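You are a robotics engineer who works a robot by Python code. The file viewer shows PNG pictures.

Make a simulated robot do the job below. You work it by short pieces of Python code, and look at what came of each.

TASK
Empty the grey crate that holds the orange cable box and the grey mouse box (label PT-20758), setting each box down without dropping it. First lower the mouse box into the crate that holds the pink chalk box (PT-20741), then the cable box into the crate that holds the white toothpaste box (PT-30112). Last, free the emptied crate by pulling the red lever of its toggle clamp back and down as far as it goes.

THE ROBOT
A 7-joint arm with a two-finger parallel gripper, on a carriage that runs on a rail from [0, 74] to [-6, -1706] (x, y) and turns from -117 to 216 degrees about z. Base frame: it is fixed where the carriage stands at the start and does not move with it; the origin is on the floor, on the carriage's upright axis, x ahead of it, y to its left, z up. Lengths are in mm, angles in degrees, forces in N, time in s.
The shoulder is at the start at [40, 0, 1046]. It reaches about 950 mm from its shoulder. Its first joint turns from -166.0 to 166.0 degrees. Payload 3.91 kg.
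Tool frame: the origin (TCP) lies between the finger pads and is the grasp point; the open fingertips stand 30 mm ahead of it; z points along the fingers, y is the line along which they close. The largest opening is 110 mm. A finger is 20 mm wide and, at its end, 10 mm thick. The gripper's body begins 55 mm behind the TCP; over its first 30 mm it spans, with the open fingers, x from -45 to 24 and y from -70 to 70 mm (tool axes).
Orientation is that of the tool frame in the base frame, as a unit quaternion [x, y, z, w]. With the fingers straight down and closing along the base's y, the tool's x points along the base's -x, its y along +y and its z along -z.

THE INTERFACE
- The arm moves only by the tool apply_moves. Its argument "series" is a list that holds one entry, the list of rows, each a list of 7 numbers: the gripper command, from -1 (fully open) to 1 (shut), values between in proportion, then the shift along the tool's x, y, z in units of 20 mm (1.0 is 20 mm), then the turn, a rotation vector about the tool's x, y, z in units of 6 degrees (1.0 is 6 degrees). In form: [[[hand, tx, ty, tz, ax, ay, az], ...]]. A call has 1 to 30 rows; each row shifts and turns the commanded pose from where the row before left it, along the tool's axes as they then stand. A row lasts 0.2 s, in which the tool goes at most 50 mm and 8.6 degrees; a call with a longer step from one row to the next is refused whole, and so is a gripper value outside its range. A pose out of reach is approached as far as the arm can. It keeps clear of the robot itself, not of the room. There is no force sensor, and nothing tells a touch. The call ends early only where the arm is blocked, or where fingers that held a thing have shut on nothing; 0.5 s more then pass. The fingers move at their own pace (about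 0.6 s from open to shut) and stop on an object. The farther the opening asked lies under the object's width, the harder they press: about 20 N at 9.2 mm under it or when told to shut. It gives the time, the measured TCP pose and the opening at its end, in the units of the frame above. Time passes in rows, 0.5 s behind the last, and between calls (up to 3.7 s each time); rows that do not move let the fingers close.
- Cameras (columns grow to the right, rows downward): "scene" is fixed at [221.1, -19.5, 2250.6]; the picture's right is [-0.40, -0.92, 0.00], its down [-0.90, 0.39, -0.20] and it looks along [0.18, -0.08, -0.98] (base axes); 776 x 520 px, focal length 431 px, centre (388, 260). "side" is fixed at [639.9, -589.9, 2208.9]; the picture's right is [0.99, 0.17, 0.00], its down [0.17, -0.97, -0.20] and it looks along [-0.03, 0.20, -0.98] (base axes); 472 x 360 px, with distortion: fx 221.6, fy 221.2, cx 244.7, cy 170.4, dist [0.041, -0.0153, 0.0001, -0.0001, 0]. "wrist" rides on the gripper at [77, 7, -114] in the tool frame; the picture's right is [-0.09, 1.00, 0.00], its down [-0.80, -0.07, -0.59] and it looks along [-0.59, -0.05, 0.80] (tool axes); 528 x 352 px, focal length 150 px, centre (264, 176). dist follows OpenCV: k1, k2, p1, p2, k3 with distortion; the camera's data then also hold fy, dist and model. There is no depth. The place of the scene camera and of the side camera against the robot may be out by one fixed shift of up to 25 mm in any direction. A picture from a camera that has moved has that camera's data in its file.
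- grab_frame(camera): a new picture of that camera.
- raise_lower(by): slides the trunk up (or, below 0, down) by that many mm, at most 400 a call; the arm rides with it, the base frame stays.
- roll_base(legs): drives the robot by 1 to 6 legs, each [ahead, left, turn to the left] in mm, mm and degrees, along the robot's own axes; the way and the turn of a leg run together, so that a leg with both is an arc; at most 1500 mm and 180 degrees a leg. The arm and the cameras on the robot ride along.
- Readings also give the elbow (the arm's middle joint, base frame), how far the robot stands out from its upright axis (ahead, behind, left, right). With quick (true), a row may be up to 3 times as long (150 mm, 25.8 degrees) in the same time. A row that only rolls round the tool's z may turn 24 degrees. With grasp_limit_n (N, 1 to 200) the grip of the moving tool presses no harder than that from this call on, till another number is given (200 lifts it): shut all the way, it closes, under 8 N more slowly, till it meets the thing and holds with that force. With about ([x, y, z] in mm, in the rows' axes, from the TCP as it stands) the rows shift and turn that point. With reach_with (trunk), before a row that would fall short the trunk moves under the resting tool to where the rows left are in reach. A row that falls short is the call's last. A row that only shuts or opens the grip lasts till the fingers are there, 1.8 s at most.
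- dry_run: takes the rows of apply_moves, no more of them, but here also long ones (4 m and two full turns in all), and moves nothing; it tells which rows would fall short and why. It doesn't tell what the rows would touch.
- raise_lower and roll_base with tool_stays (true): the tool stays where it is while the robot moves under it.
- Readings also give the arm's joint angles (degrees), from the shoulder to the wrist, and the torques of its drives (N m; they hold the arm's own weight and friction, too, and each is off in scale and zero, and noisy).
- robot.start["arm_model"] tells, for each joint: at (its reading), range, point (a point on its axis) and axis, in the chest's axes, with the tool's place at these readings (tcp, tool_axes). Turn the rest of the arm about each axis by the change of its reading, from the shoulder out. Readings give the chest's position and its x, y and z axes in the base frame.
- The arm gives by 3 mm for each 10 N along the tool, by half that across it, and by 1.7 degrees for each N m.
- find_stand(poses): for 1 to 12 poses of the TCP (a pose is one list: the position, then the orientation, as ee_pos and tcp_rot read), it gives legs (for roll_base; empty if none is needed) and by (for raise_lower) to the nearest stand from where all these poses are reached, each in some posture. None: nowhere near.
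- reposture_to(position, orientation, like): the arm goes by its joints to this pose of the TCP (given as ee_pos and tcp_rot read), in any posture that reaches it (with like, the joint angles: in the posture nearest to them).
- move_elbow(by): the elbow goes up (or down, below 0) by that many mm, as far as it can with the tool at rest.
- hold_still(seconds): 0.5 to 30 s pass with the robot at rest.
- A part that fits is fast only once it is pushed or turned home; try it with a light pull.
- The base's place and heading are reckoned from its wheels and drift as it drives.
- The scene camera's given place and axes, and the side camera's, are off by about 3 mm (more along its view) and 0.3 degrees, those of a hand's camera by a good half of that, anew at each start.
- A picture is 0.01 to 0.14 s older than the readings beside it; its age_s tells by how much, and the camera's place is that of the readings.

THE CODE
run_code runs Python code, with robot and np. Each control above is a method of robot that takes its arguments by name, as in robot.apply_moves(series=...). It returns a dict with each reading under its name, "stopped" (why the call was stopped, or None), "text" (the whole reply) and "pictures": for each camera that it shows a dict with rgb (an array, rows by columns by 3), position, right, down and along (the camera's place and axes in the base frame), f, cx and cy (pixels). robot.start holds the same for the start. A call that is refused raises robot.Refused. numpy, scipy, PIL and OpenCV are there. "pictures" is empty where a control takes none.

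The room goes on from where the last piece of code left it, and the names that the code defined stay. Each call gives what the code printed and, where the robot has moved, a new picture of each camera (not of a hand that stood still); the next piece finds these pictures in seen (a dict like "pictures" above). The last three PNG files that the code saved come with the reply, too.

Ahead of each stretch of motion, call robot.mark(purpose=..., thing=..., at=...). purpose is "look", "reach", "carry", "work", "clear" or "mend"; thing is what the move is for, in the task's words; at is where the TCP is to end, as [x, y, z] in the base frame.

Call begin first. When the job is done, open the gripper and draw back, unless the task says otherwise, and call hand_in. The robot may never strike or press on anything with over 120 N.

Request:
begin()

```text
The code runs in /workdir/runs/start0.
time_s: 0.0
ee_pos: [391.0, -40.8, 1258.1]
tcp_rot: [0.0, 1.0, 0.001, 0.0]
width: 109.8
joint angles: [5.3, -6.7, -1.2, 97.1, -0.1, 89.6, -6.5]
joint torques: [-0.24, -6.49, -0.26, -7.65, -0.08, 0.03, -0.03]
elbow: [32.5, -0.8, 1426.7]
trunk travel left (down, up): [-491.0, 99.0]
robot x, y, heading: [0.1, 1.6, 0.1]
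stands out: [436.0, 209.0, 284.0, 1917.0]
chest position: [-0.3, -0.0, 1046.0]
chest axes: [[1.0, 0.0, 0.0], [0.0, 1.0, 0.0], [0.0, 0.0, 1.0]]
at 0 s; pictures: scene, wrist, side
```

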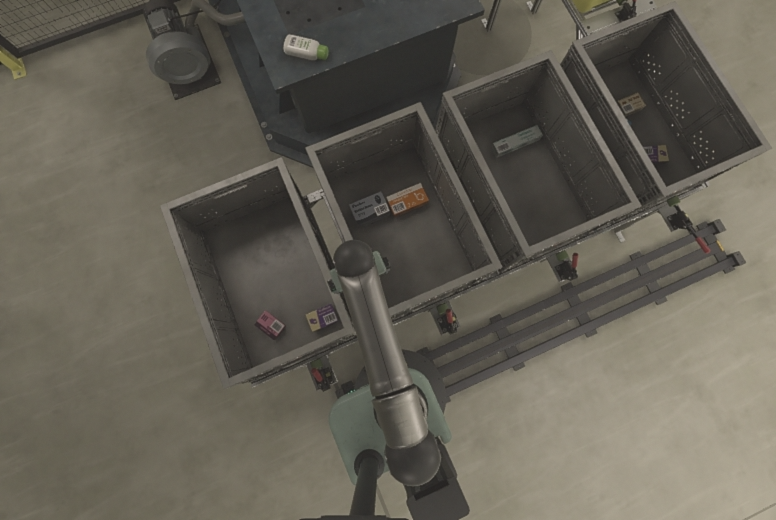

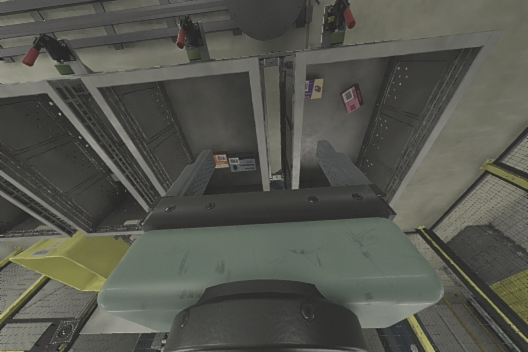

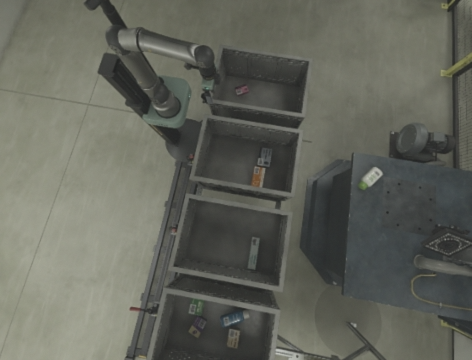

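```python
from PIL import Image
import cv2, json
S=robot.start
for k,v in S.items():
    if k not in('pictures',): print(k,v)
for k,p in S['pictures'].items():
    print(k,{a:(b if a!='rgb' else b.shape) for a,b in p.items()})
def crop(p,box,s,name,gain=1.5):
    im=p['rgb'][box[1]:box[3],box[0]:box[2]].astype(np.float32)
    im=np.clip(im*gain,0,255).astype(np.uint8)
    im=cv2.resize(im,None,fx=s,fy=s,interpolation=cv2.INTER_CUBIC)
    Image.fromarray(im).save(name)
P0=S['pictures']
crop(P0['scene'],(150,90,520,410),4,'a.png')
crop(P0['scene'],(420,0,776,300),4,'b.png')
crop(P0['side'],(120,30,330,360),4,'c.png')
```

```text
stopped None
text time_s: 0.0
ee_pos: [391.0, -40.8, 1258.1]
tcp_rot: [0.0, 1.0, 0.001, 0.0]
width: 109.8
joint angles: [5.3, -6.7, -1.2, 97.1, -0.1, 89.6, -6.5]
joint torques: [-0.24, -6.49, -0.26, -7.65, -0.08, 0.03, -0.03]
elbow: [32.5, -0.8, 1426.7]
trunk travel left (down, up): [-491.0, 99.0]
robot x, y, heading: [0.1, 1.6, 0.1]
stands out: [436.0, 209.0, 284.0, 1917.0]
chest position: [-0.3, -0.0, 1046.0]
chest axes: [[1.0, 0.0, 0.0], [0.0, 1.0, 0.0], [0.0, 0.0, 1.0]]
time_s 0.0
ee_pos [391.0, -40.8, 1258.1]
tcp_rot [0.0, 1.0, 0.001, 0.0]
width 109.8
joint angles [5.3, -6.7, -1.2, 97.1, -0.1, 89.6, -6.5]
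joint torques [-0.24, -6.49, -0.26, -7.65, -0.08, 0.03, -0.03]
elbow [32.5, -0.8, 1426.7]
trunk travel left (down, up) [-491.0, 99.0]
robot x, y, heading [0.1, 1.6, 0.1]
stands out [436.0, 209.0, 284.0, 1917.0]
chest position [-0.3, -0.0, 1046.0]
chest axes [[1.0, 0.0, 0.0], [0.0, 1.0, 0.0], [0.0, 0.0, 1.0]]
arm_model {'at': [5.25, -6.66, -1.25, 97.06, -0.15, 89.59, -6.49], 'range': [[-164.0, 164.0], [-84.0, 118.0], [-147.0, 147.0], [2.0, 147.0], [-164.0, 164.0], [-115.0, 115.0], [-172.0, 172.0]], 'point': [[40.0, 0.0, -160.0], [40.0, 0.0, 0.0], [26.8, 1.2, 113.2], [33.4, -0.2, 381.8], [148.1, -13.4, 418.8], [391.3, -41.1, 417.1], [391.4, -41.1, 347.1]], 'axis': [[0.0, 0.0, -1.0], [0.0916, 0.9958, 0.0], [-0.1155, 0.0106, 0.9933], [0.1131, 0.9936, 0.0025], [0.9936, -0.1131, -0.007], [0.1131, 0.9936, 0.0], [0.0001, -0.0001, -1.0]], 'slides': [False, False, False, False, False, False, False], 'tcp': [391.4, -41.1, 212.1], 'tool_axes': [[-1.0, 0.0001, -0.0001], [0.0001, 1.0, -0.0001], [0.0001, -0.0001, -1.0]]}
scene {'position': array([ 221.1,  -19.5, 2250.6]), 'right': array([-0.4008, -0.9162,  0.    ]), 'down': array([-0.8979,  0.3928, -0.1986]), 'along': array([ 0.182 , -0.0796, -0.9801]), 'f': 431.0, 'cx': 388.0, 'cy': 260.0, 'age_s': 0.02, 'rgb': (520, 776, 3)}
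wrist {'position': array([ 315.6,  -32.9, 1373.9]), 'right': array([8.94e-02, 9.96e-01, 3.00e-04]), 'down': array([ 0.8011, -0.0722,  0.5942]), 'along': array([ 0.5917, -0.053 , -0.8044]), 'f': 150.3, 'cx': 264.0, 'cy': 176.0, 'age_s': 0.034, 'rgb': (352, 528, 3)}
side {'position': array([ 639.9, -589.9, 2208.9]), 'right': array([0.9854, 0.1703, 0.    ]), 'down': array([ 0.1668, -0.9652, -0.2013]), 'along': array([-0.0343,  0.1983, -0.9795]), 'f': 221.6, 'cx': 244.7, 'cy': 170.4, 'fy': 221.2, 'dist': array([ 0.041 , -0.0153,  0.0001, -0.0001,  0.    ]), 'model': 'radial', 'age_s': 0.047, 'rgb': (360, 472, 3)}
at 0 s; pictures: a.png, b.png, c.png
```

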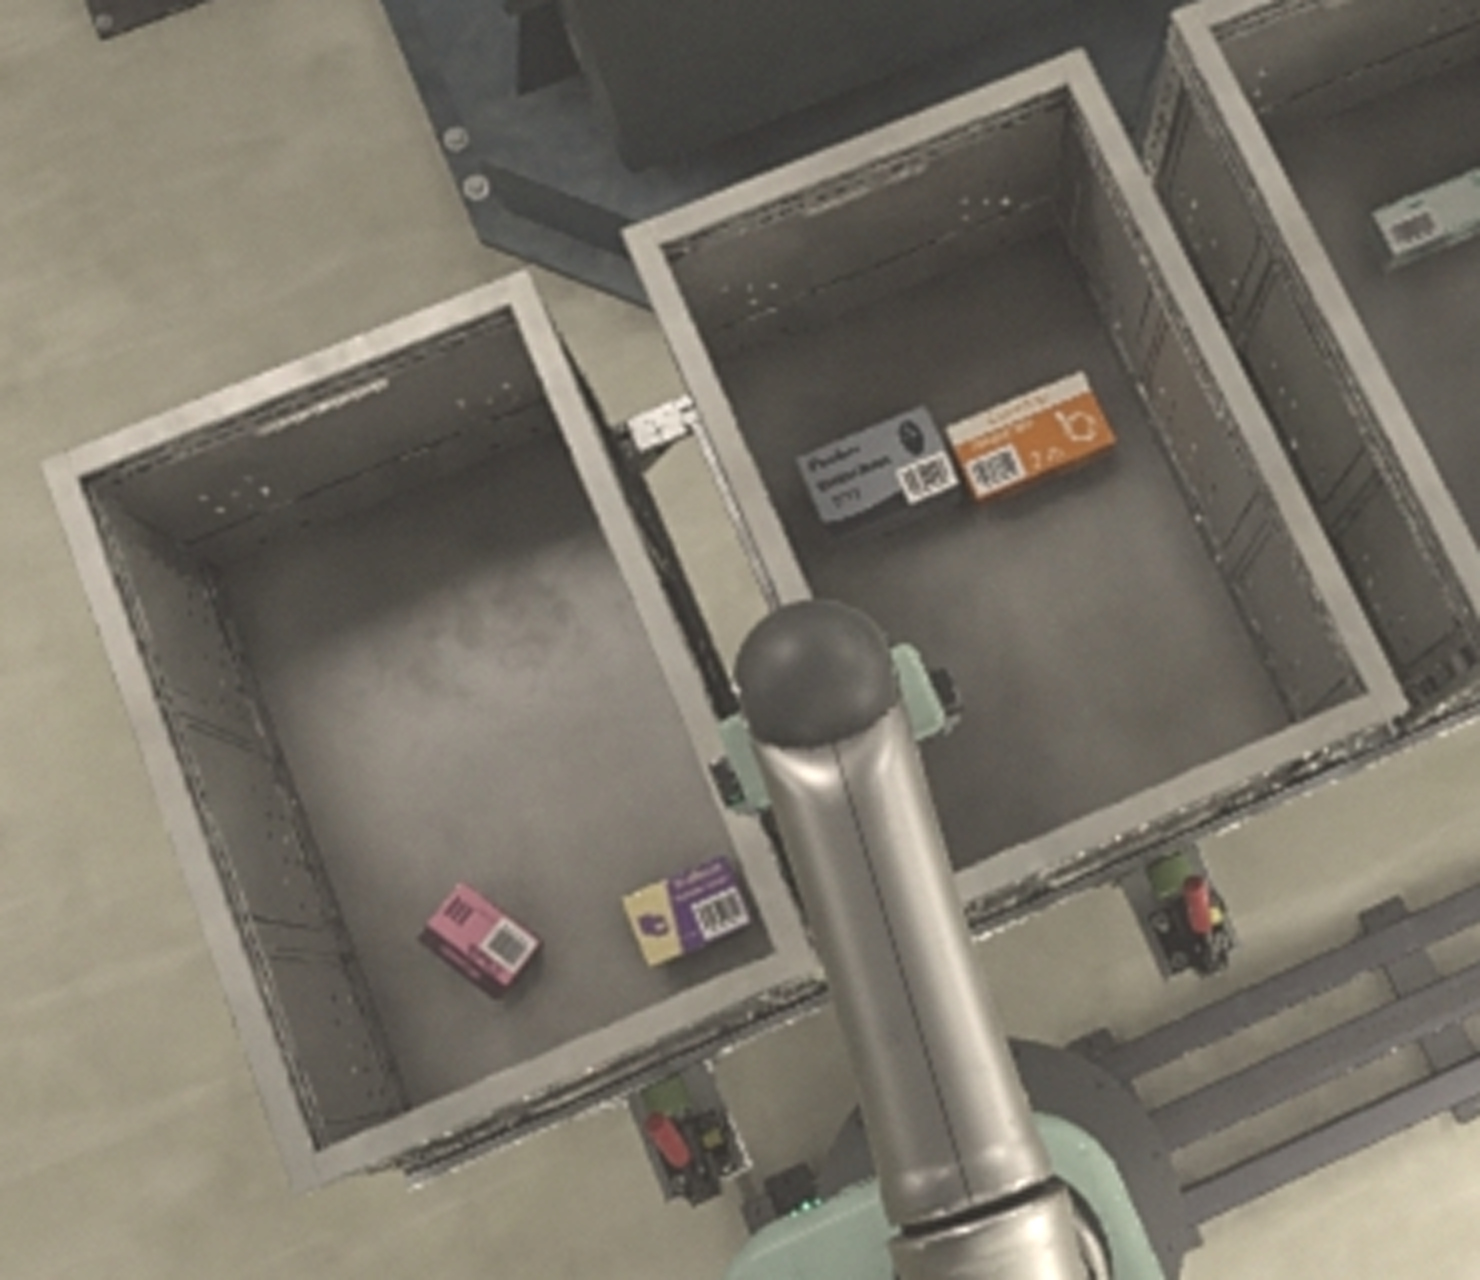

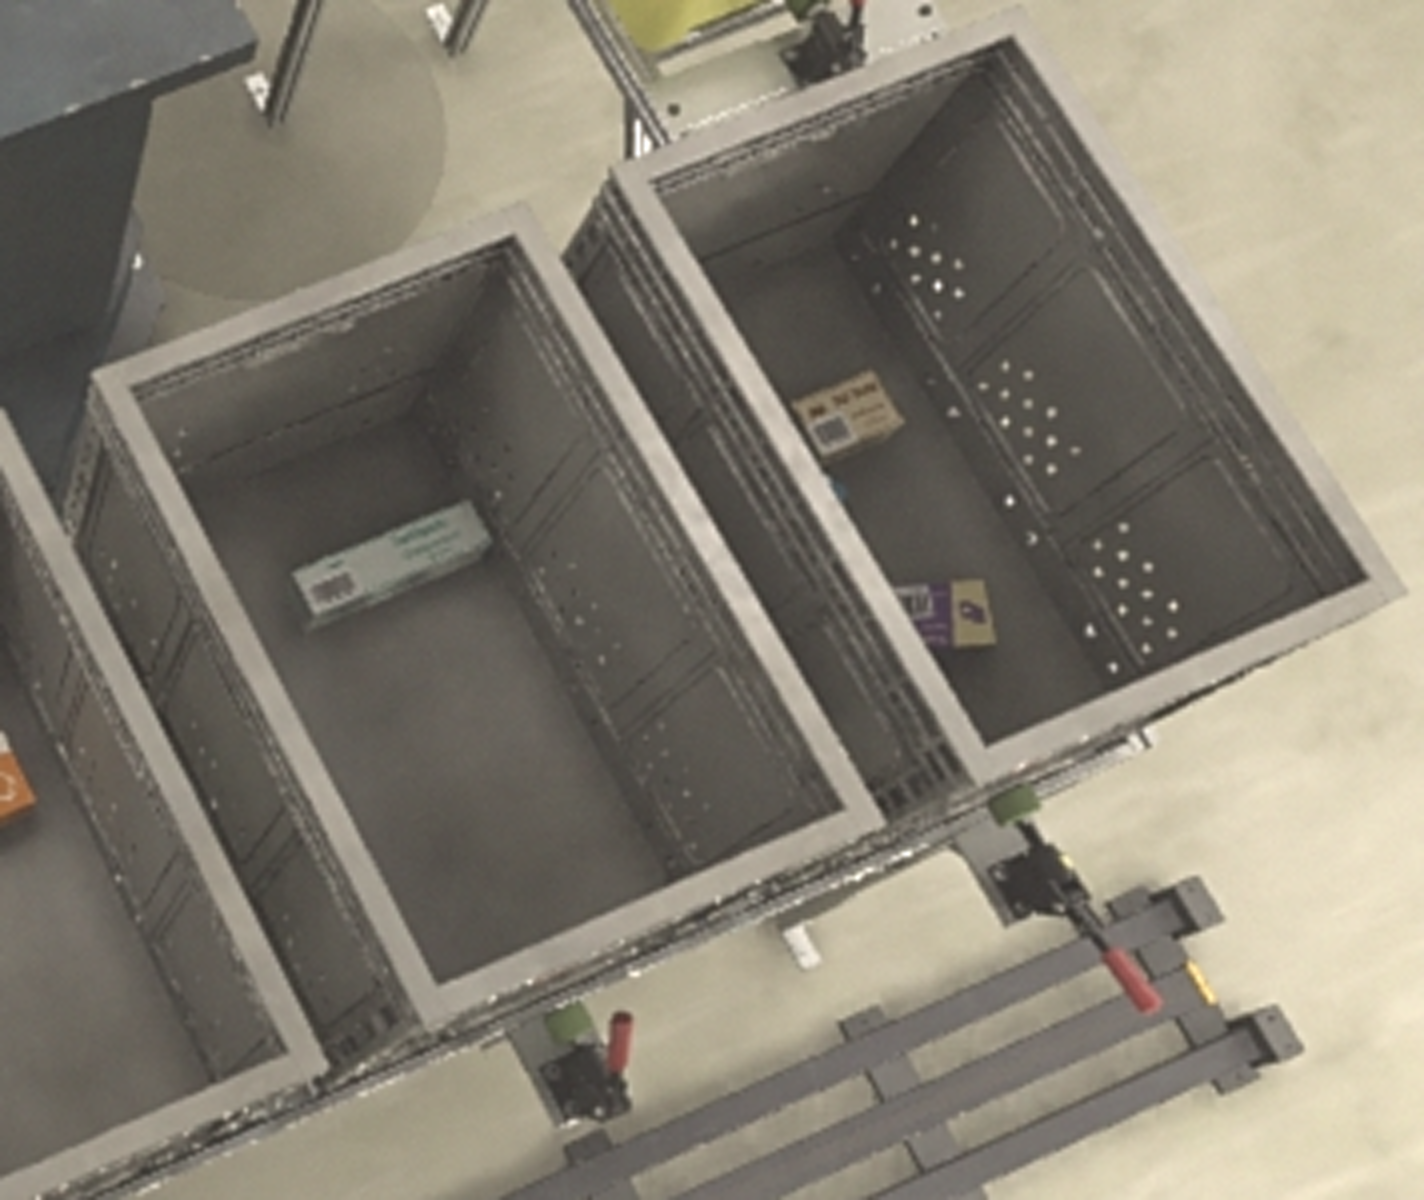

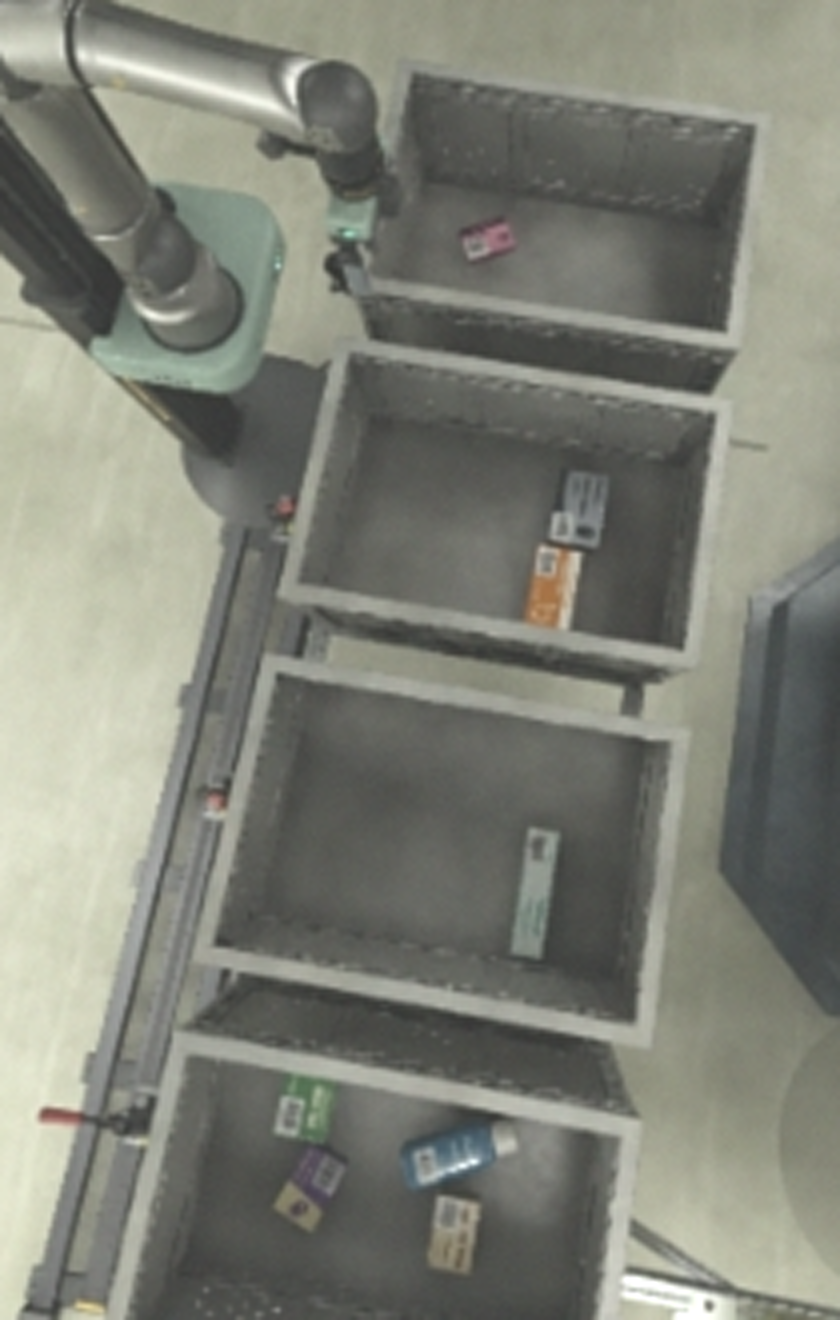

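```python
def ray(p,u,v):
    if 'dist' in p:
        K=np.array([[p['f'],0,p['cx']],[0,p['fy'],p['cy']],[0,0,1]])
        x,y=cv2.undistortPoints(np.array([[[u,v]]],float),K,np.array(p['dist']))[0,0]
    else: x,y=(u-p['cx'])/p['f'],(v-p['cy'])/p['f']
    d=x*np.array(p['right'])+y*np.array(p['down'])+np.array(p['along'])
    return np.array(p['position'],float),d/np.linalg.norm(d)
def proj(p,X):
    d=np.array(X,float)-p['position']
    c=np.array([d@p['right'],d@p['down'],d@p['along']])
    x,y=c[0]/c[2],c[1]/c[2]
    if 'dist' in p:
        k=p['dist'];r2=x*x+y*y;g=1+k[0]*r2+k[1]*r2*r2
        x,y=x*g+2*k[2]*x*y+k[3]*(r2+2*x*x),y*g+k[2]*(r2+2*y*y)+2*k[3]*x*y
    return np.array([p['cx']+p['f']*x,p['cy']+p.get('fy',p['f'])*y])
def tri(*obs):
    A=np.zeros((3,3));b=np.zeros(3);rs=[]
    for p,u,v in obs:
        o,d=ray(p,u,v);M=np.eye(3)-np.outer(d,d);A+=M;b+=M@o;rs.append((o,M))
    X=np.linalg.solve(A,b)
    return X.round(1),[round(float(np.linalg.norm(M@(X-o))),1) for o,M in rs]
def onz(p,u,v,z):
    o,d=ray(p,u,v);return (o+d*(z-o[2])/d[2]).round(1)
sc,sd,wr=P0['scene'],P0['side'],P0['wrist']
A=lambda u,v:(sc,150+u/4,90+v/4)
B=lambda u,v:(sc,420+u/4,v/4)
C=lambda u,v:(sd,120+u/4,30+v/4)
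print('c1 far left',tri(A(42,462),C(770,115)))
print('c1 far right',tri(A(527,270),C(740,348)))
print('c1 near left',tri(A(298,1190),C(402,62)))
print('c2 far left',tri(A(623,231),C(731,400)))
print('c2 far right',tri(A(1083,48),C(695,667)))
print('c2 near right',tri(A(1409,709),C(279,600)))
print('c3 far left',tri(B(94,373),C(690,730)))
print('c3 far right',tri(B(527,203),C(648,1045)))
print('c3 near right',tri(B(882,826),C(194,962)))
print('c3 near left',tri(B(428,1030),C(264,656)))
print('pink',tri(A(485,932),C(487,238)))
print('mouse label',tri(A(926,478),C(562,527)))
print('cable label',tri(A(994,470),C(546,562)))
print('tooth label',tri(B(333,587),C(540,847)))
print('lever2 top',tri(A(1195,886),C(285,505)))
print('lever3 top',tri(B(622,1020),C(215,802)))
print('lever4 end',tri(B(1152,1005),C(42,1115)))
crop(wr,(0,0,264,176),6,'a.png')
crop(wr,(264,0,528,200),5,'b.png')
crop(sc,(420,285,480,345),16,'c.png',2)
```

```text
c1 far left (array([901.3, 455.8, 958.5]), [6.0, 6.0])
c1 far right (array([901.1,  51.5, 960.5]), [3.8, 3.8])
c1 near left (array([303.2, 459.2, 947.6]), [4.7, 4.7])
c2 far left (array([899.3, -32.4, 961.5]), [5.7, 5.7])
c2 far right (array([ 895.6, -436.7,  968.2]), [5.5, 5.5])
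c2 near right (array([ 297.9, -441.1,  947.1]), [4.6, 4.6])
c3 far left (array([ 901.6, -523.1,  955.6]), [5.0, 5.0])
c3 far right (array([ 895.8, -924.2,  962.3]), [5.2, 5.2])
c3 near right (array([ 297.3, -929.4,  949.6]), [5.2, 5.2])
c3 near left (array([ 295. , -523.7,  949.5]), [4.0, 4.0])
pink (array([462.9, 325.7, 697.7]), [4.1, 4.1])
mouse label (array([ 689.6, -202.9,  707. ]), [5.4, 5.4])
cable label (array([ 673.2, -266.6,  697.5]), [6.5, 6.5])
tooth label (array([ 737.2, -737.4,  699.2]), [4.4, 4.4])
lever2 top (array([ 237.7, -262.1,  795.3]), [12.7, 12.7])
lever3 top (array([ 239.3, -740.2,  808.1]), [11.4, 11.4])
lever4 end (array([   63. , -1234.8,   713.7]), [6.7, 6.7])
at 0 s; pictures: a.png, b.png, c.png
```

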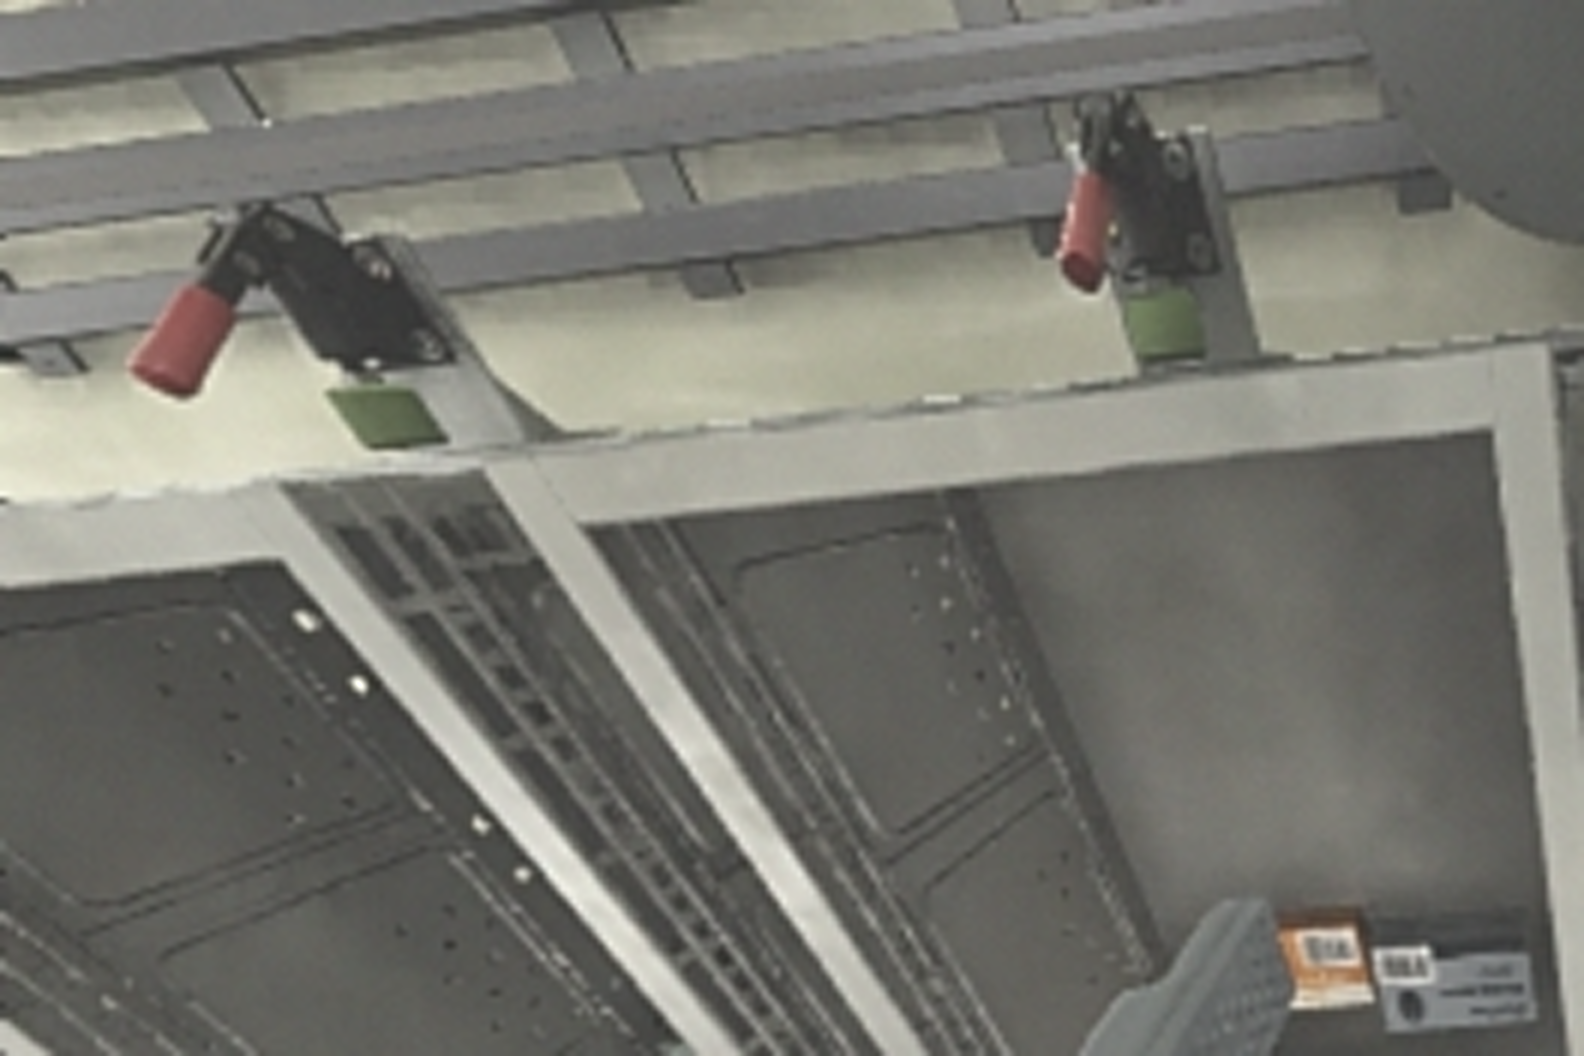

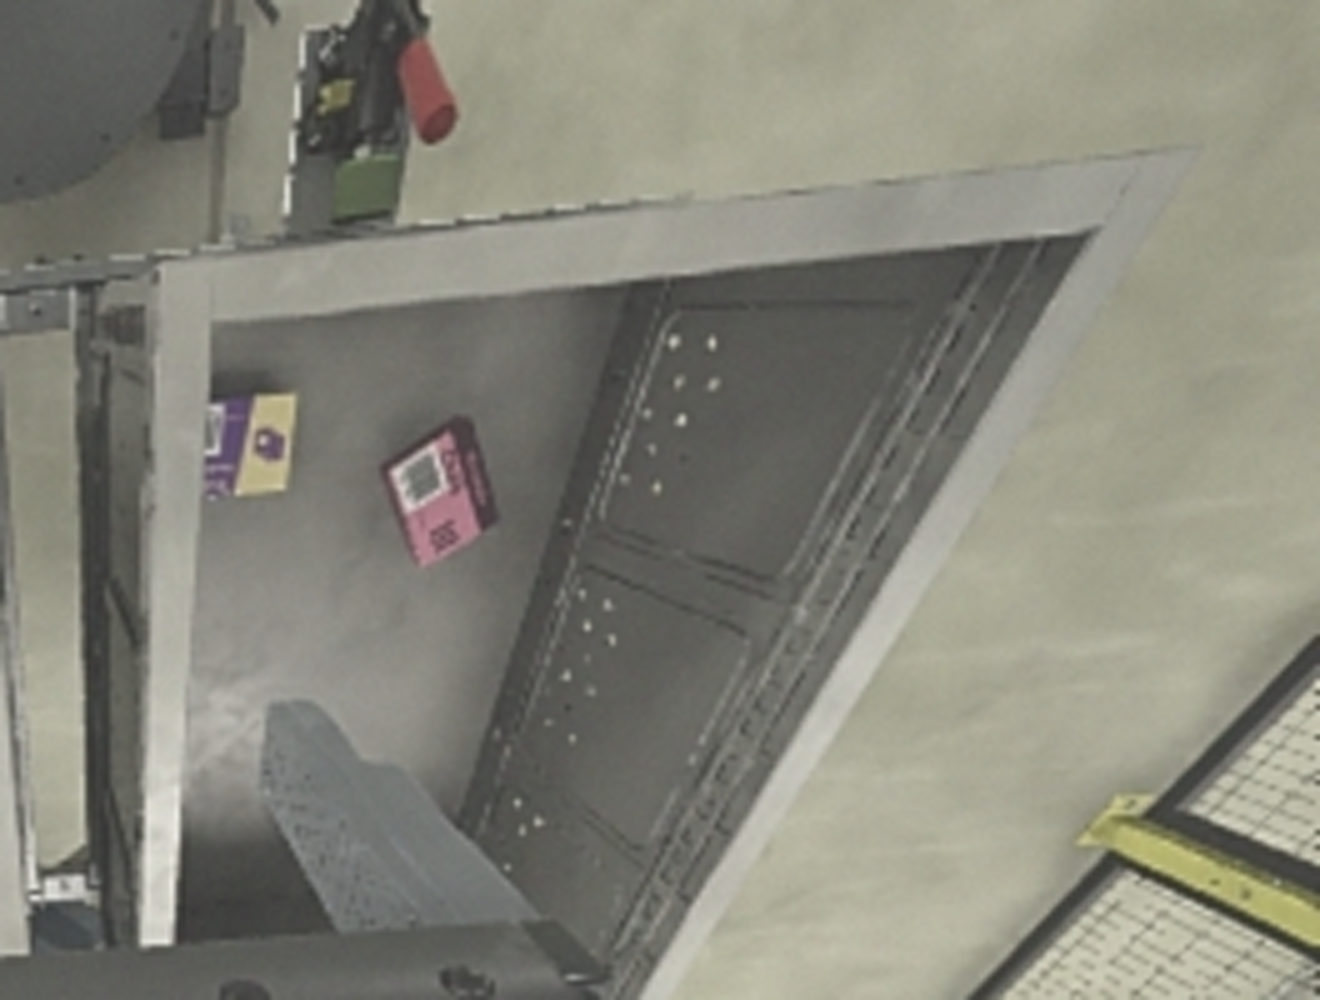

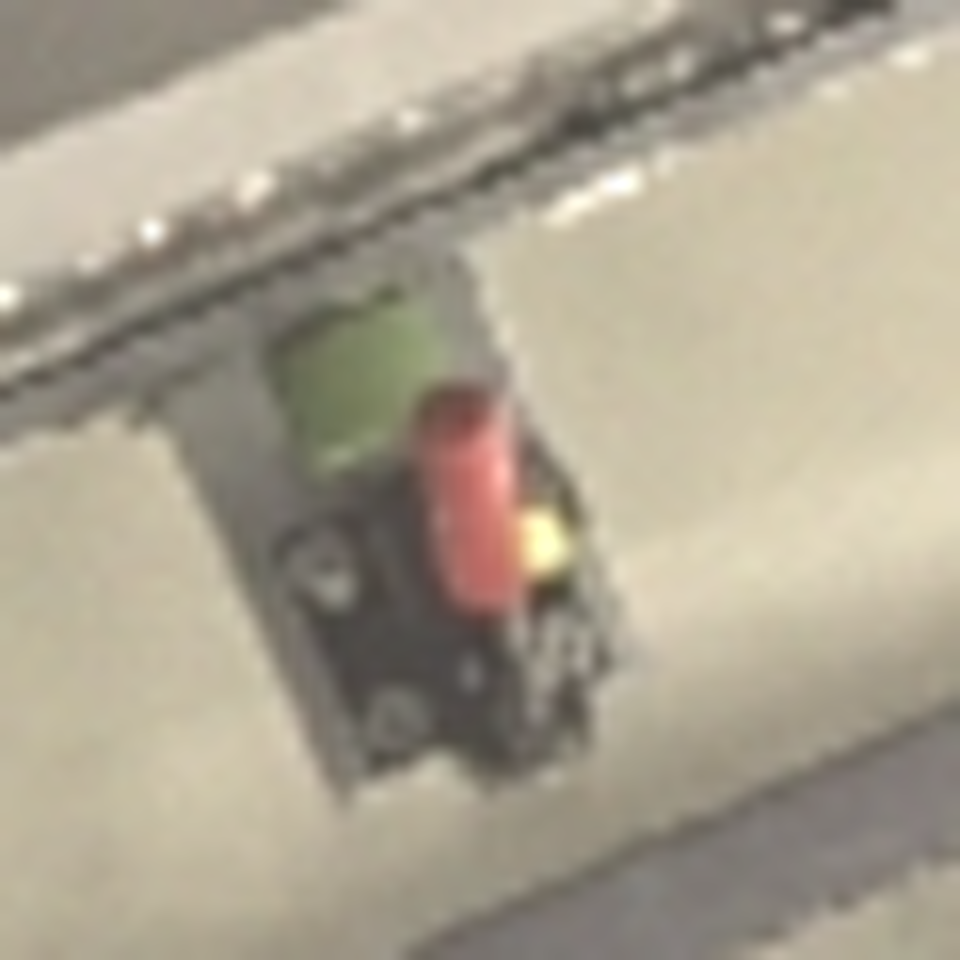

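```python
from scipy.optimize import least_squares
from scipy.spatial.transform import Rotation as R, Slerp
a_=lambda u,v:('sc',150+u/4,90+v/4)
b_=lambda u,v:('sc',420+u/4,v/4)
c_=lambda u,v:('sd',120+u/4,30+v/4)
w_=lambda u,v:('w0',u/6,v/6)
v_=lambda u,v:('w0',264+u/5,v/5)
l_=lambda u,v:('sc',420+u/16,285+v/16)
OBS={
'r_c1fl':[a_(42,462),c_(770,115)],
'r_c1fr':[a_(527,270),c_(740,348)],
'r_c1nl':[a_(298,1190),c_(402,62),v_(1203,147)],
'r_c1nl_i':[a_(316,1152),v_(1098,229)],
'r_c1nr_i':[a_(775,953),v_(212,324)],
'r_c2fl':[a_(623,231),c_(731,400)],
'r_c2fr':[a_(1083,48),c_(695,667)],
'r_c2nr':[a_(1409,709),c_(279,600),w_(478,465)],
'r_c2nr_i':[a_(1368,690),w_(583,524)],
'r_c2nl':[c_(337,340),w_(1553,343)],
'r_c3fl':[b_(94,373),c_(690,730)],
'r_c3fr':[b_(527,203),c_(648,1045)],
'r_c3nr':[b_(882,826),c_(194,962)],
'r_c3nl':[b_(428,1030),c_(264,656),w_(277,483)],
'r_c3nl_i':[b_(440,987),w_(285,560)],
'pinklab':[a_(509,944),c_(476,244),v_(421,479)],
'purple':[a_(653,924),v_(268,443)],
'mouselab':[a_(926,478),c_(562,527),w_(1404,965)],
'mouseicon':[a_(911,437),c_(586,531),w_(1411,1006)],
'cablelab':[a_(994,470),c_(546,562),w_(1329,949)],
'toothlab':[b_(333,587),c_(540,847)],
'lev2top':[l_(462,415),w_(1081,268)],
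'lev3top':[b_(622,1020),w_(163,378)],
'lev1top':[a_(657,1124),v_(436,121)],
'screw2a':[l_(322,568),w_(1200,250)],
'screw2b':[l_(397,718),w_(1176,158)],
'pad2':[l_(357,382),w_(1163,325)],
}
CAM={'sc':sc,'sd':sd,'w0':wr}
def adj(p,dp,dr):
    q=dict(p);M=np.array([p['right'],p['down'],p['along']]).T
    M2=M@R.from_rotvec(np.radians(dr)).as_matrix()
    q['position']=np.array(p['position'])+dp;q['right'],q['down'],q['along']=M2.T
    return q
def bundle(verbose=True):
    names=list(OBS)
    X0=[tri(*[(CAM[c],u,v) for c,u,v in OBS[n]])[0] for n in names]
    def cams(x):
        o={'sc':adj(sc,x[0:3]+x[3:6],x[6:9]),'sd':adj(sd,x[0:3]+x[9:12],x[12:15])}
        for k,p in CAM.items():
            if k[0]=='w':
                M=np.array([p['right'],p['down'],p['along']]).T
                o[k]=adj(p,M@x[15:18],x[18:21])
        return o
    def res(x):
        cs=cams(x);r=[*(x[0:3]/14),*(x[3:6]/3),*(x[6:9]/.25),*(x[9:12]/3),*(x[12:15]/.25),*(x[15:18]/1.5),*(x[18:21]/.17)]
        for i,n in enumerate(names):
            X=x[22+3*i:25+3*i]
            for c,u,v in OBS[n]: r+=list((proj(cs[c],X)-[u,v])/.5)
            if n.startswith('r_'): r.append((X[2]-x[21])/1)
        return np.array(r)
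    s=least_squares(res,np.r_[np.zeros(21),955,np.ravel(X0)],loss='soft_l1')
    x=s.x;cs=cams(x);PT={n:x[22+3*i:25+3*i] for i,n in enumerate(names)}
    if verbose:
        print(x[:22].round(2))
        for n in names: print(n,PT[n].round(1),[float(np.linalg.norm(proj(cs[c],PT[n])-[u,v]).round(1)) for c,u,v in OBS[n]])
    return x,cs,PT
np.set_printoptions(suppress=True)
xb,cs,PT=bundle()
crop(sc,(340,170,440,235),14,'a.png',1.7)
crop(wr,(200,140,270,185),18,'b.png',1.7)
crop(sc,(650,185,730,265),14,'c.png',2)
```

```text
[  6.68 -13.33   7.39  -0.14  -1.22  -0.33  -0.26   0.28  -0.08   0.42
   0.71   0.64   0.08  -0.08   0.07   0.1   -0.11   0.01  -0.04  -0.14
  -0.05 965.12]
r_c1fl [902.7 440.2 965.1] [0.0, 0.0]
r_c1fr [902.5  36.2 965.2] [0.2, 0.5]
r_c1nl [302.7 440.4 965.4] [0.7, 0.8, 0.3]
r_c1nl_i [324.8 418.9 965.1] [0.2, 0.1]
r_c1nr_i [323.7  59.2 965. ] [0.5, 0.3]
r_c2fl [902.2 -46.9 965.2] [0.2, 0.3]
r_c2fr [ 901.4 -453.1  965.3] [0.5, 0.8]
r_c2nr [ 300.4 -454.2  965.2] [0.5, 0.3, 0.2]
r_c2nr_i [ 323.1 -430.2  965.1] [0.7, 0.4]
r_c2nl [301.3 -43.8 965. ] [1.0, 0.2]
r_c3fl [ 902.  -536.8  965.1] [0.1, 0.1]
r_c3fr [ 899.1 -940.2  965.2] [0.3, 0.4]
r_c3nr [ 299.4 -939.7  965. ] [0.3, 0.4]
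r_c3nl [ 298.6 -536.7  965. ] [0.7, 0.1, 0.3]
r_c3nl_i [ 323.4 -559.4  964.8] [0.4, 0.2]
pinklab [445.6 294.6 696.9] [0.1, 1.0, 0.3]
purple [411.3 172.1 683.2] [0.1, 0.1]
mouselab [ 688.8 -218.3  720.3] [0.2, 0.2, 0.3]
mouseicon [ 730.3 -220.6  721.6] [0.1, 0.3, 0.3]
cablelab [ 673.  -281.1  710.9] [0.2, 0.2, 0.2]
toothlab [ 736.8 -751.4  709. ] [0.1, 0.2]
lev2top [ 246.  -275.7  789. ] [0.2, 0.2]
lev3top [ 245.3 -760.4  796.2] [0.1, 0.1]
lev1top [246.3 217.  782.6] [0.1, 0.1]
screw2a [ 229.9 -251.9  669.7] [0.1, 0.1]
screw2b [ 191.6 -252.6  670. ] [0.2, 0.1]
pad2 [ 264.2 -270.6  712.3] [0.1, 0.1]
at 0 s; pictures: a.png, b.png, c.png
```

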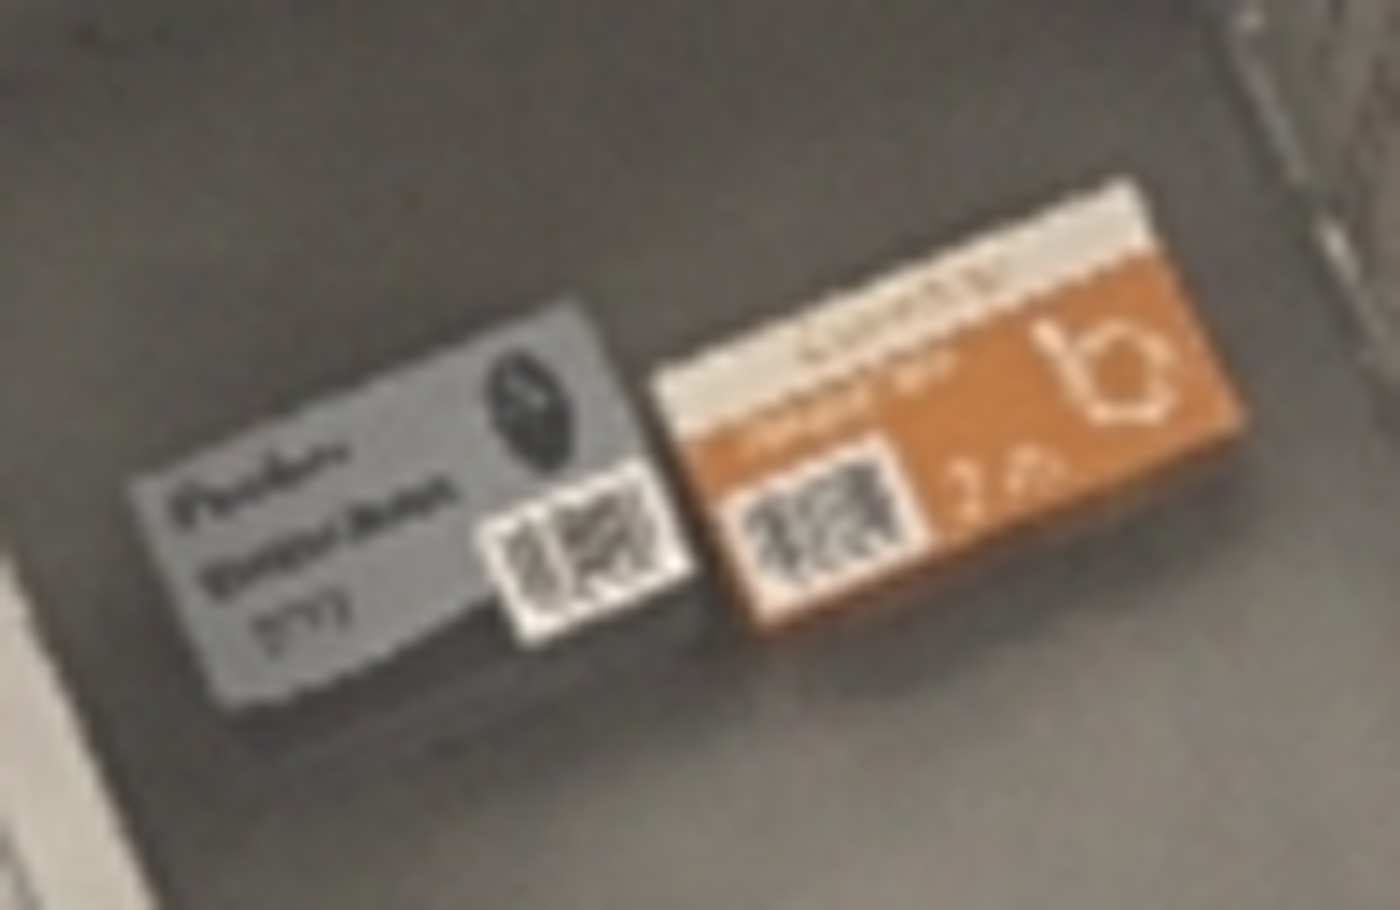

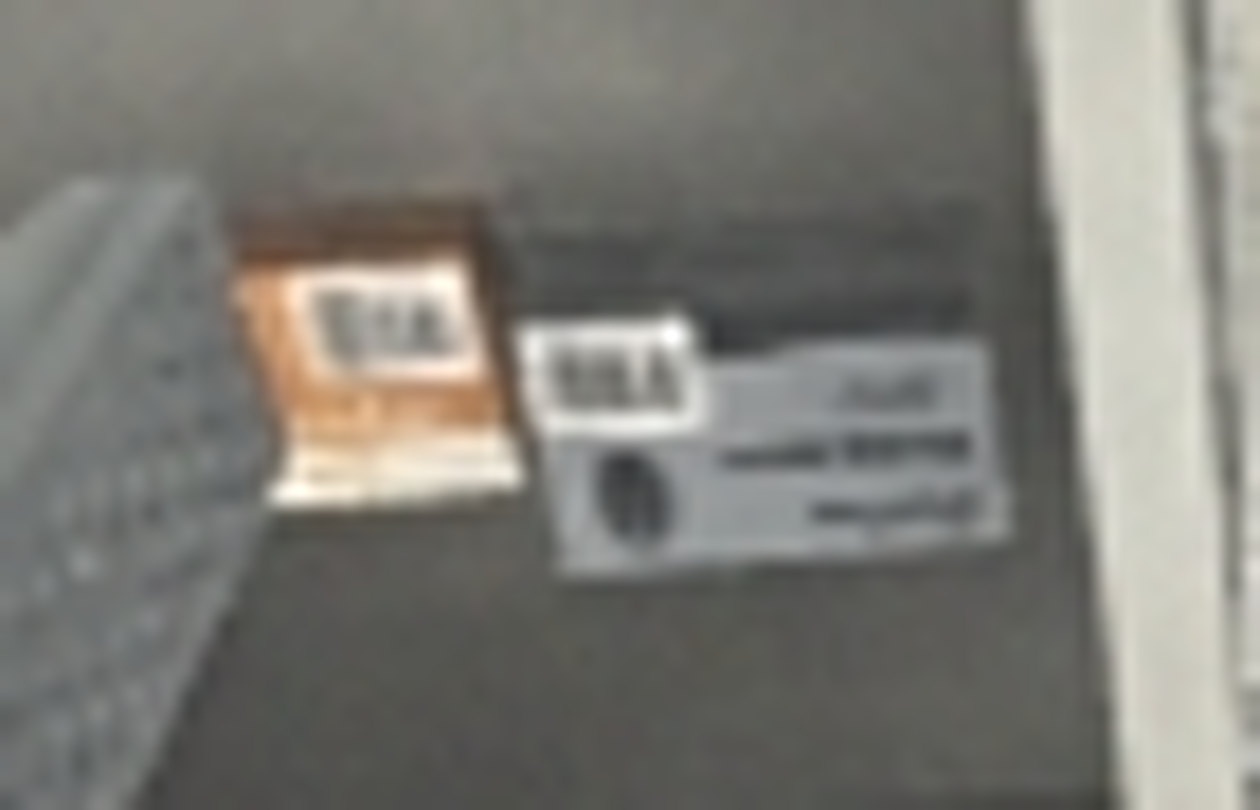

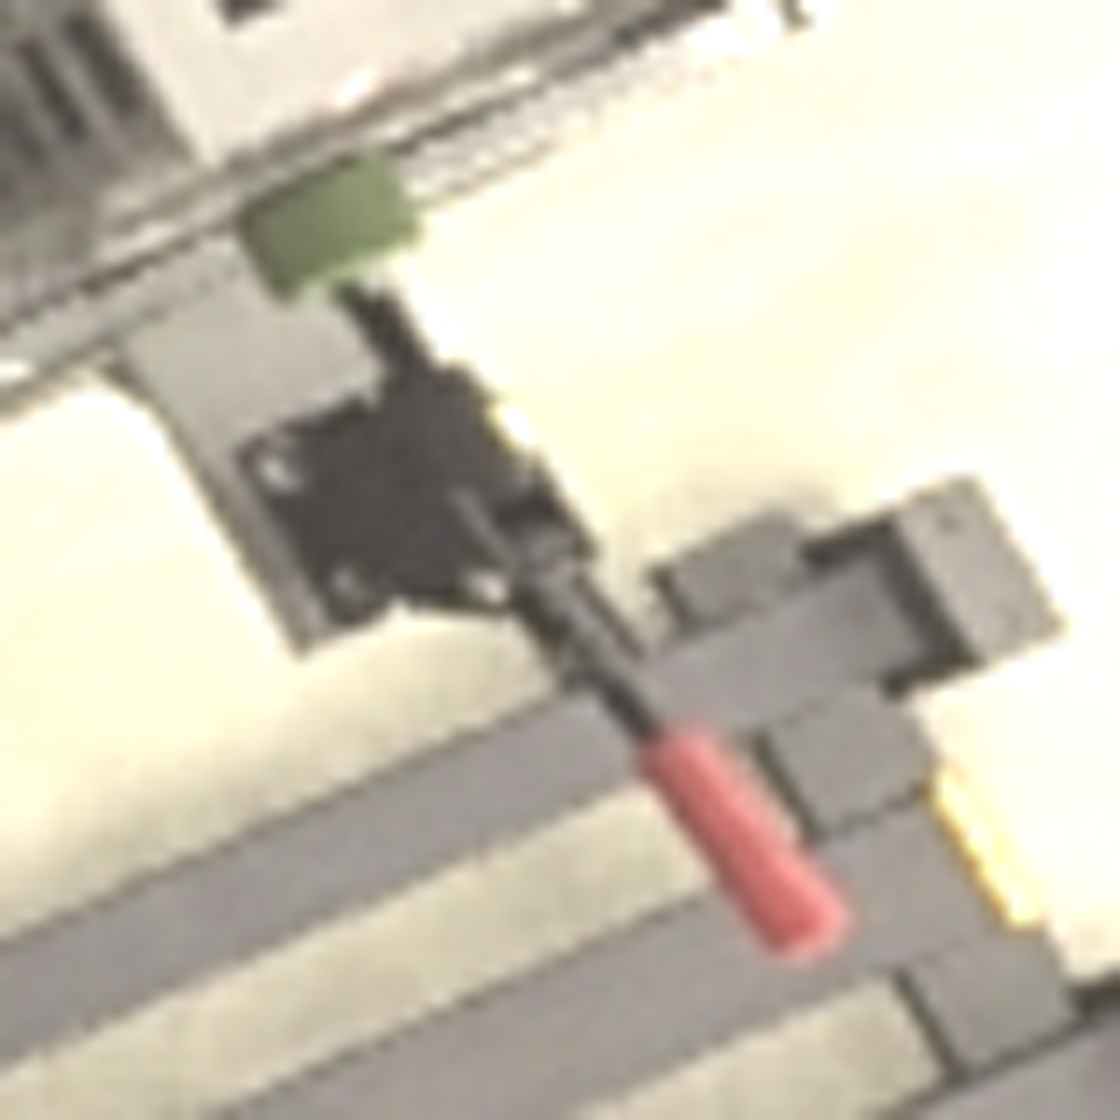

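```python
s2=cs['sc'];d2=cs['sd'];w2=cs['w0']
f=lambda u,v,z:onz(s2,340+u/14,170+v/14,z)
g=lambda u,v,z:onz(w2,200+u/18,140+v/18,z)
print('mouse',f(128,478,721),f(572,295,721),f(700,578,721),f(252,765,721))
print('mouse w',g(1012,543,721),g(560,578,721),g(512,315,721))
print('cable',f(650,372,711),f(1125,177,711),f(1248,420,711),f(760,632,711))
print('cable w',g(524,490,711),g(470,255,711))
print('platform',tri((s2,150+1065/4,90+1120/4),(d2,120+240/4,30+388/4)))
for z in(750,800,850,880):
    print(z,onz(s2,452,440,z),onz(s2,420,372,z),onz(s2,332,405,z),onz(d2,120+92/4,30+355/4,z),onz(d2,120+240/4,30+388/4,z),onz(d2,120+275/4,30+215/4,z))
AM=S['arm_model']
def fk(q,chest):
    T=np.eye(4);pts=[]
    for i in range(7):
        p=np.array(AM['point'][i]);ax=np.array(AM['axis'][i]);ax=ax/np.linalg.norm(ax)
        pts.append(T[:3,:3]@p+T[:3,3]+chest)
        Rm=R.from_rotvec(ax*np.radians(q[i]-AM['at'][i])).as_matrix()
        M=np.eye(4);M[:3,:3]=Rm;M[:3,3]=p-Rm@p;T=T@M
    return T[:3,:3]@AM['tcp']+T[:3,3]+chest,T[:3,:3]@np.array(AM['tool_axes']).T,np.array(pts)
def ik(pos,Rm,chest,q0=None):
    q0=np.array(AM['at'] if q0 is None else q0,float);rg=np.array(AM['range'])
    def r(q):
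        p,M,_=fk(q,chest)
        return np.r_[p-pos,R.from_matrix(M.T@Rm).as_rotvec()*300,(q-q0)*.01,q[2]*.05]
    s=least_squares(r,np.clip(q0,rg[:,0]+.1,rg[:,1]-.1),bounds=(rg[:,0],rg[:,1]))
    return s.x,np.linalg.norm(s.fun[:6])
R0=np.diag([-1.,1,-1])
def ori(yaw=0,pitch=0,roll=0):
    return R.from_euler('y',pitch,degrees=True).as_matrix()@R.from_euler('x',roll,degrees=True).as_matrix()@R.from_euler('z',yaw,degrees=True).as_matrix()@R0
for pos,yaw,by in[([713,-183,715],90,-130),([620,240,715],0,-130),([690,-315,712],-90,-130),([560,-740,712],0,-650),([232,-272,775],0,-650),([75,-272,715],0,-650)]:
    ch=np.array([0,by,1046.]);q,e=ik(np.array(pos),ori(yaw),ch);pts=fk(q,ch)[2]
    print(pos,q.round(),round(e,1),pts[3].round(),pts[4].round(),pts[5].round())
crop(sd,(80,0,250,170),7,'a.png',1.7)
crop(wr,(90,120,450,352),4,'b.png',1.4)
```

```text
mouse [ 755.6 -115.1  721. ] [ 755.5 -243.9  721. ] [ 669.4 -243.6  721. ] [ 669.4 -114.6  721. ]
mouse w [ 754.7 -115.   721. ] [ 755.3 -249.2  721. ] [ 667.1 -243.   721. ]
cable [ 730.6 -255.9  711. ] [ 730.1 -396.1  711. ] [ 654.1 -397.9  711. ] [ 652.1 -253.7  711. ]
cable w [ 730.2 -256.1  711. ] [ 653.  -253.4  711. ]
platform (array([114.9, -93.9, 807. ]), [0.4, 0.4])
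750 [-140.4 -111.7  750. ] [  99.7 -104.9  750. ] [120.2 208.8 750. ] [-175.3  -58.2  750. ] [ 93.  -73.5 750. ] [ 81.2 264.7 750. ]
800 [-128.2 -109.1  800. ] [ 103.9 -102.6  800. ] [123.8 200.7 800. ] [-147.3  -76.8  800. ] [111.9 -91.5 800. ] [100.5 235.2 800. ]
850 [-116.  -106.6  850. ] [ 108.2 -100.2  850. ] [127.3 192.7 850. ] [-119.2  -95.3  850. ] [ 130.8 -109.6  850. ] [119.8 205.6 850. ]
880 [-108.7 -105.   880. ] [110.7 -98.8 880. ] [129.5 187.9 880. ] [-102.4 -106.4  880. ] [ 142.1 -120.4  880. ] [131.4 187.9 880. ]
[713, -183, 715] [  5.  73.   2.  57.  -2.  50. -93.] 0.0 [ 413. -164. 1121.] [ 525. -172. 1077.] [ 713. -183.  920.]
[620, 240, 715] [-33.  75.  -0.  52.   0.  53.  32.] 0.0 [ 358.   73. 1106.] [ 455.  135. 1067.] [620. 240. 920.]
[690, -315, 712] [15. 73. -2. 56.  2. 50. 73.] 0.0 [ 402. -228. 1118.] [ 510. -260. 1074.] [ 690. -315.  917.]
[560, -740, 712] [ 10.  56.   0.  98.  -0.  26. -10.] 0.0 [ 372. -708. 1225.] [ 455. -722. 1138.] [ 560. -740.  917.]
[232, -272, 775] [-65.  41.  -2. 121.   4.  18.  59.] 0.0 [ 158. -401. 1310.] [ 193. -338. 1213.] [ 232. -272.  980.]
[75, -272, 715] [-89.  48.  -4. 127.  30.   7.  56.] 0.0 [  50. -344. 1274.] [  60. -295. 1163.] [  75. -272.  920.]
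at 0 s; pictures: a.png, b.png
```

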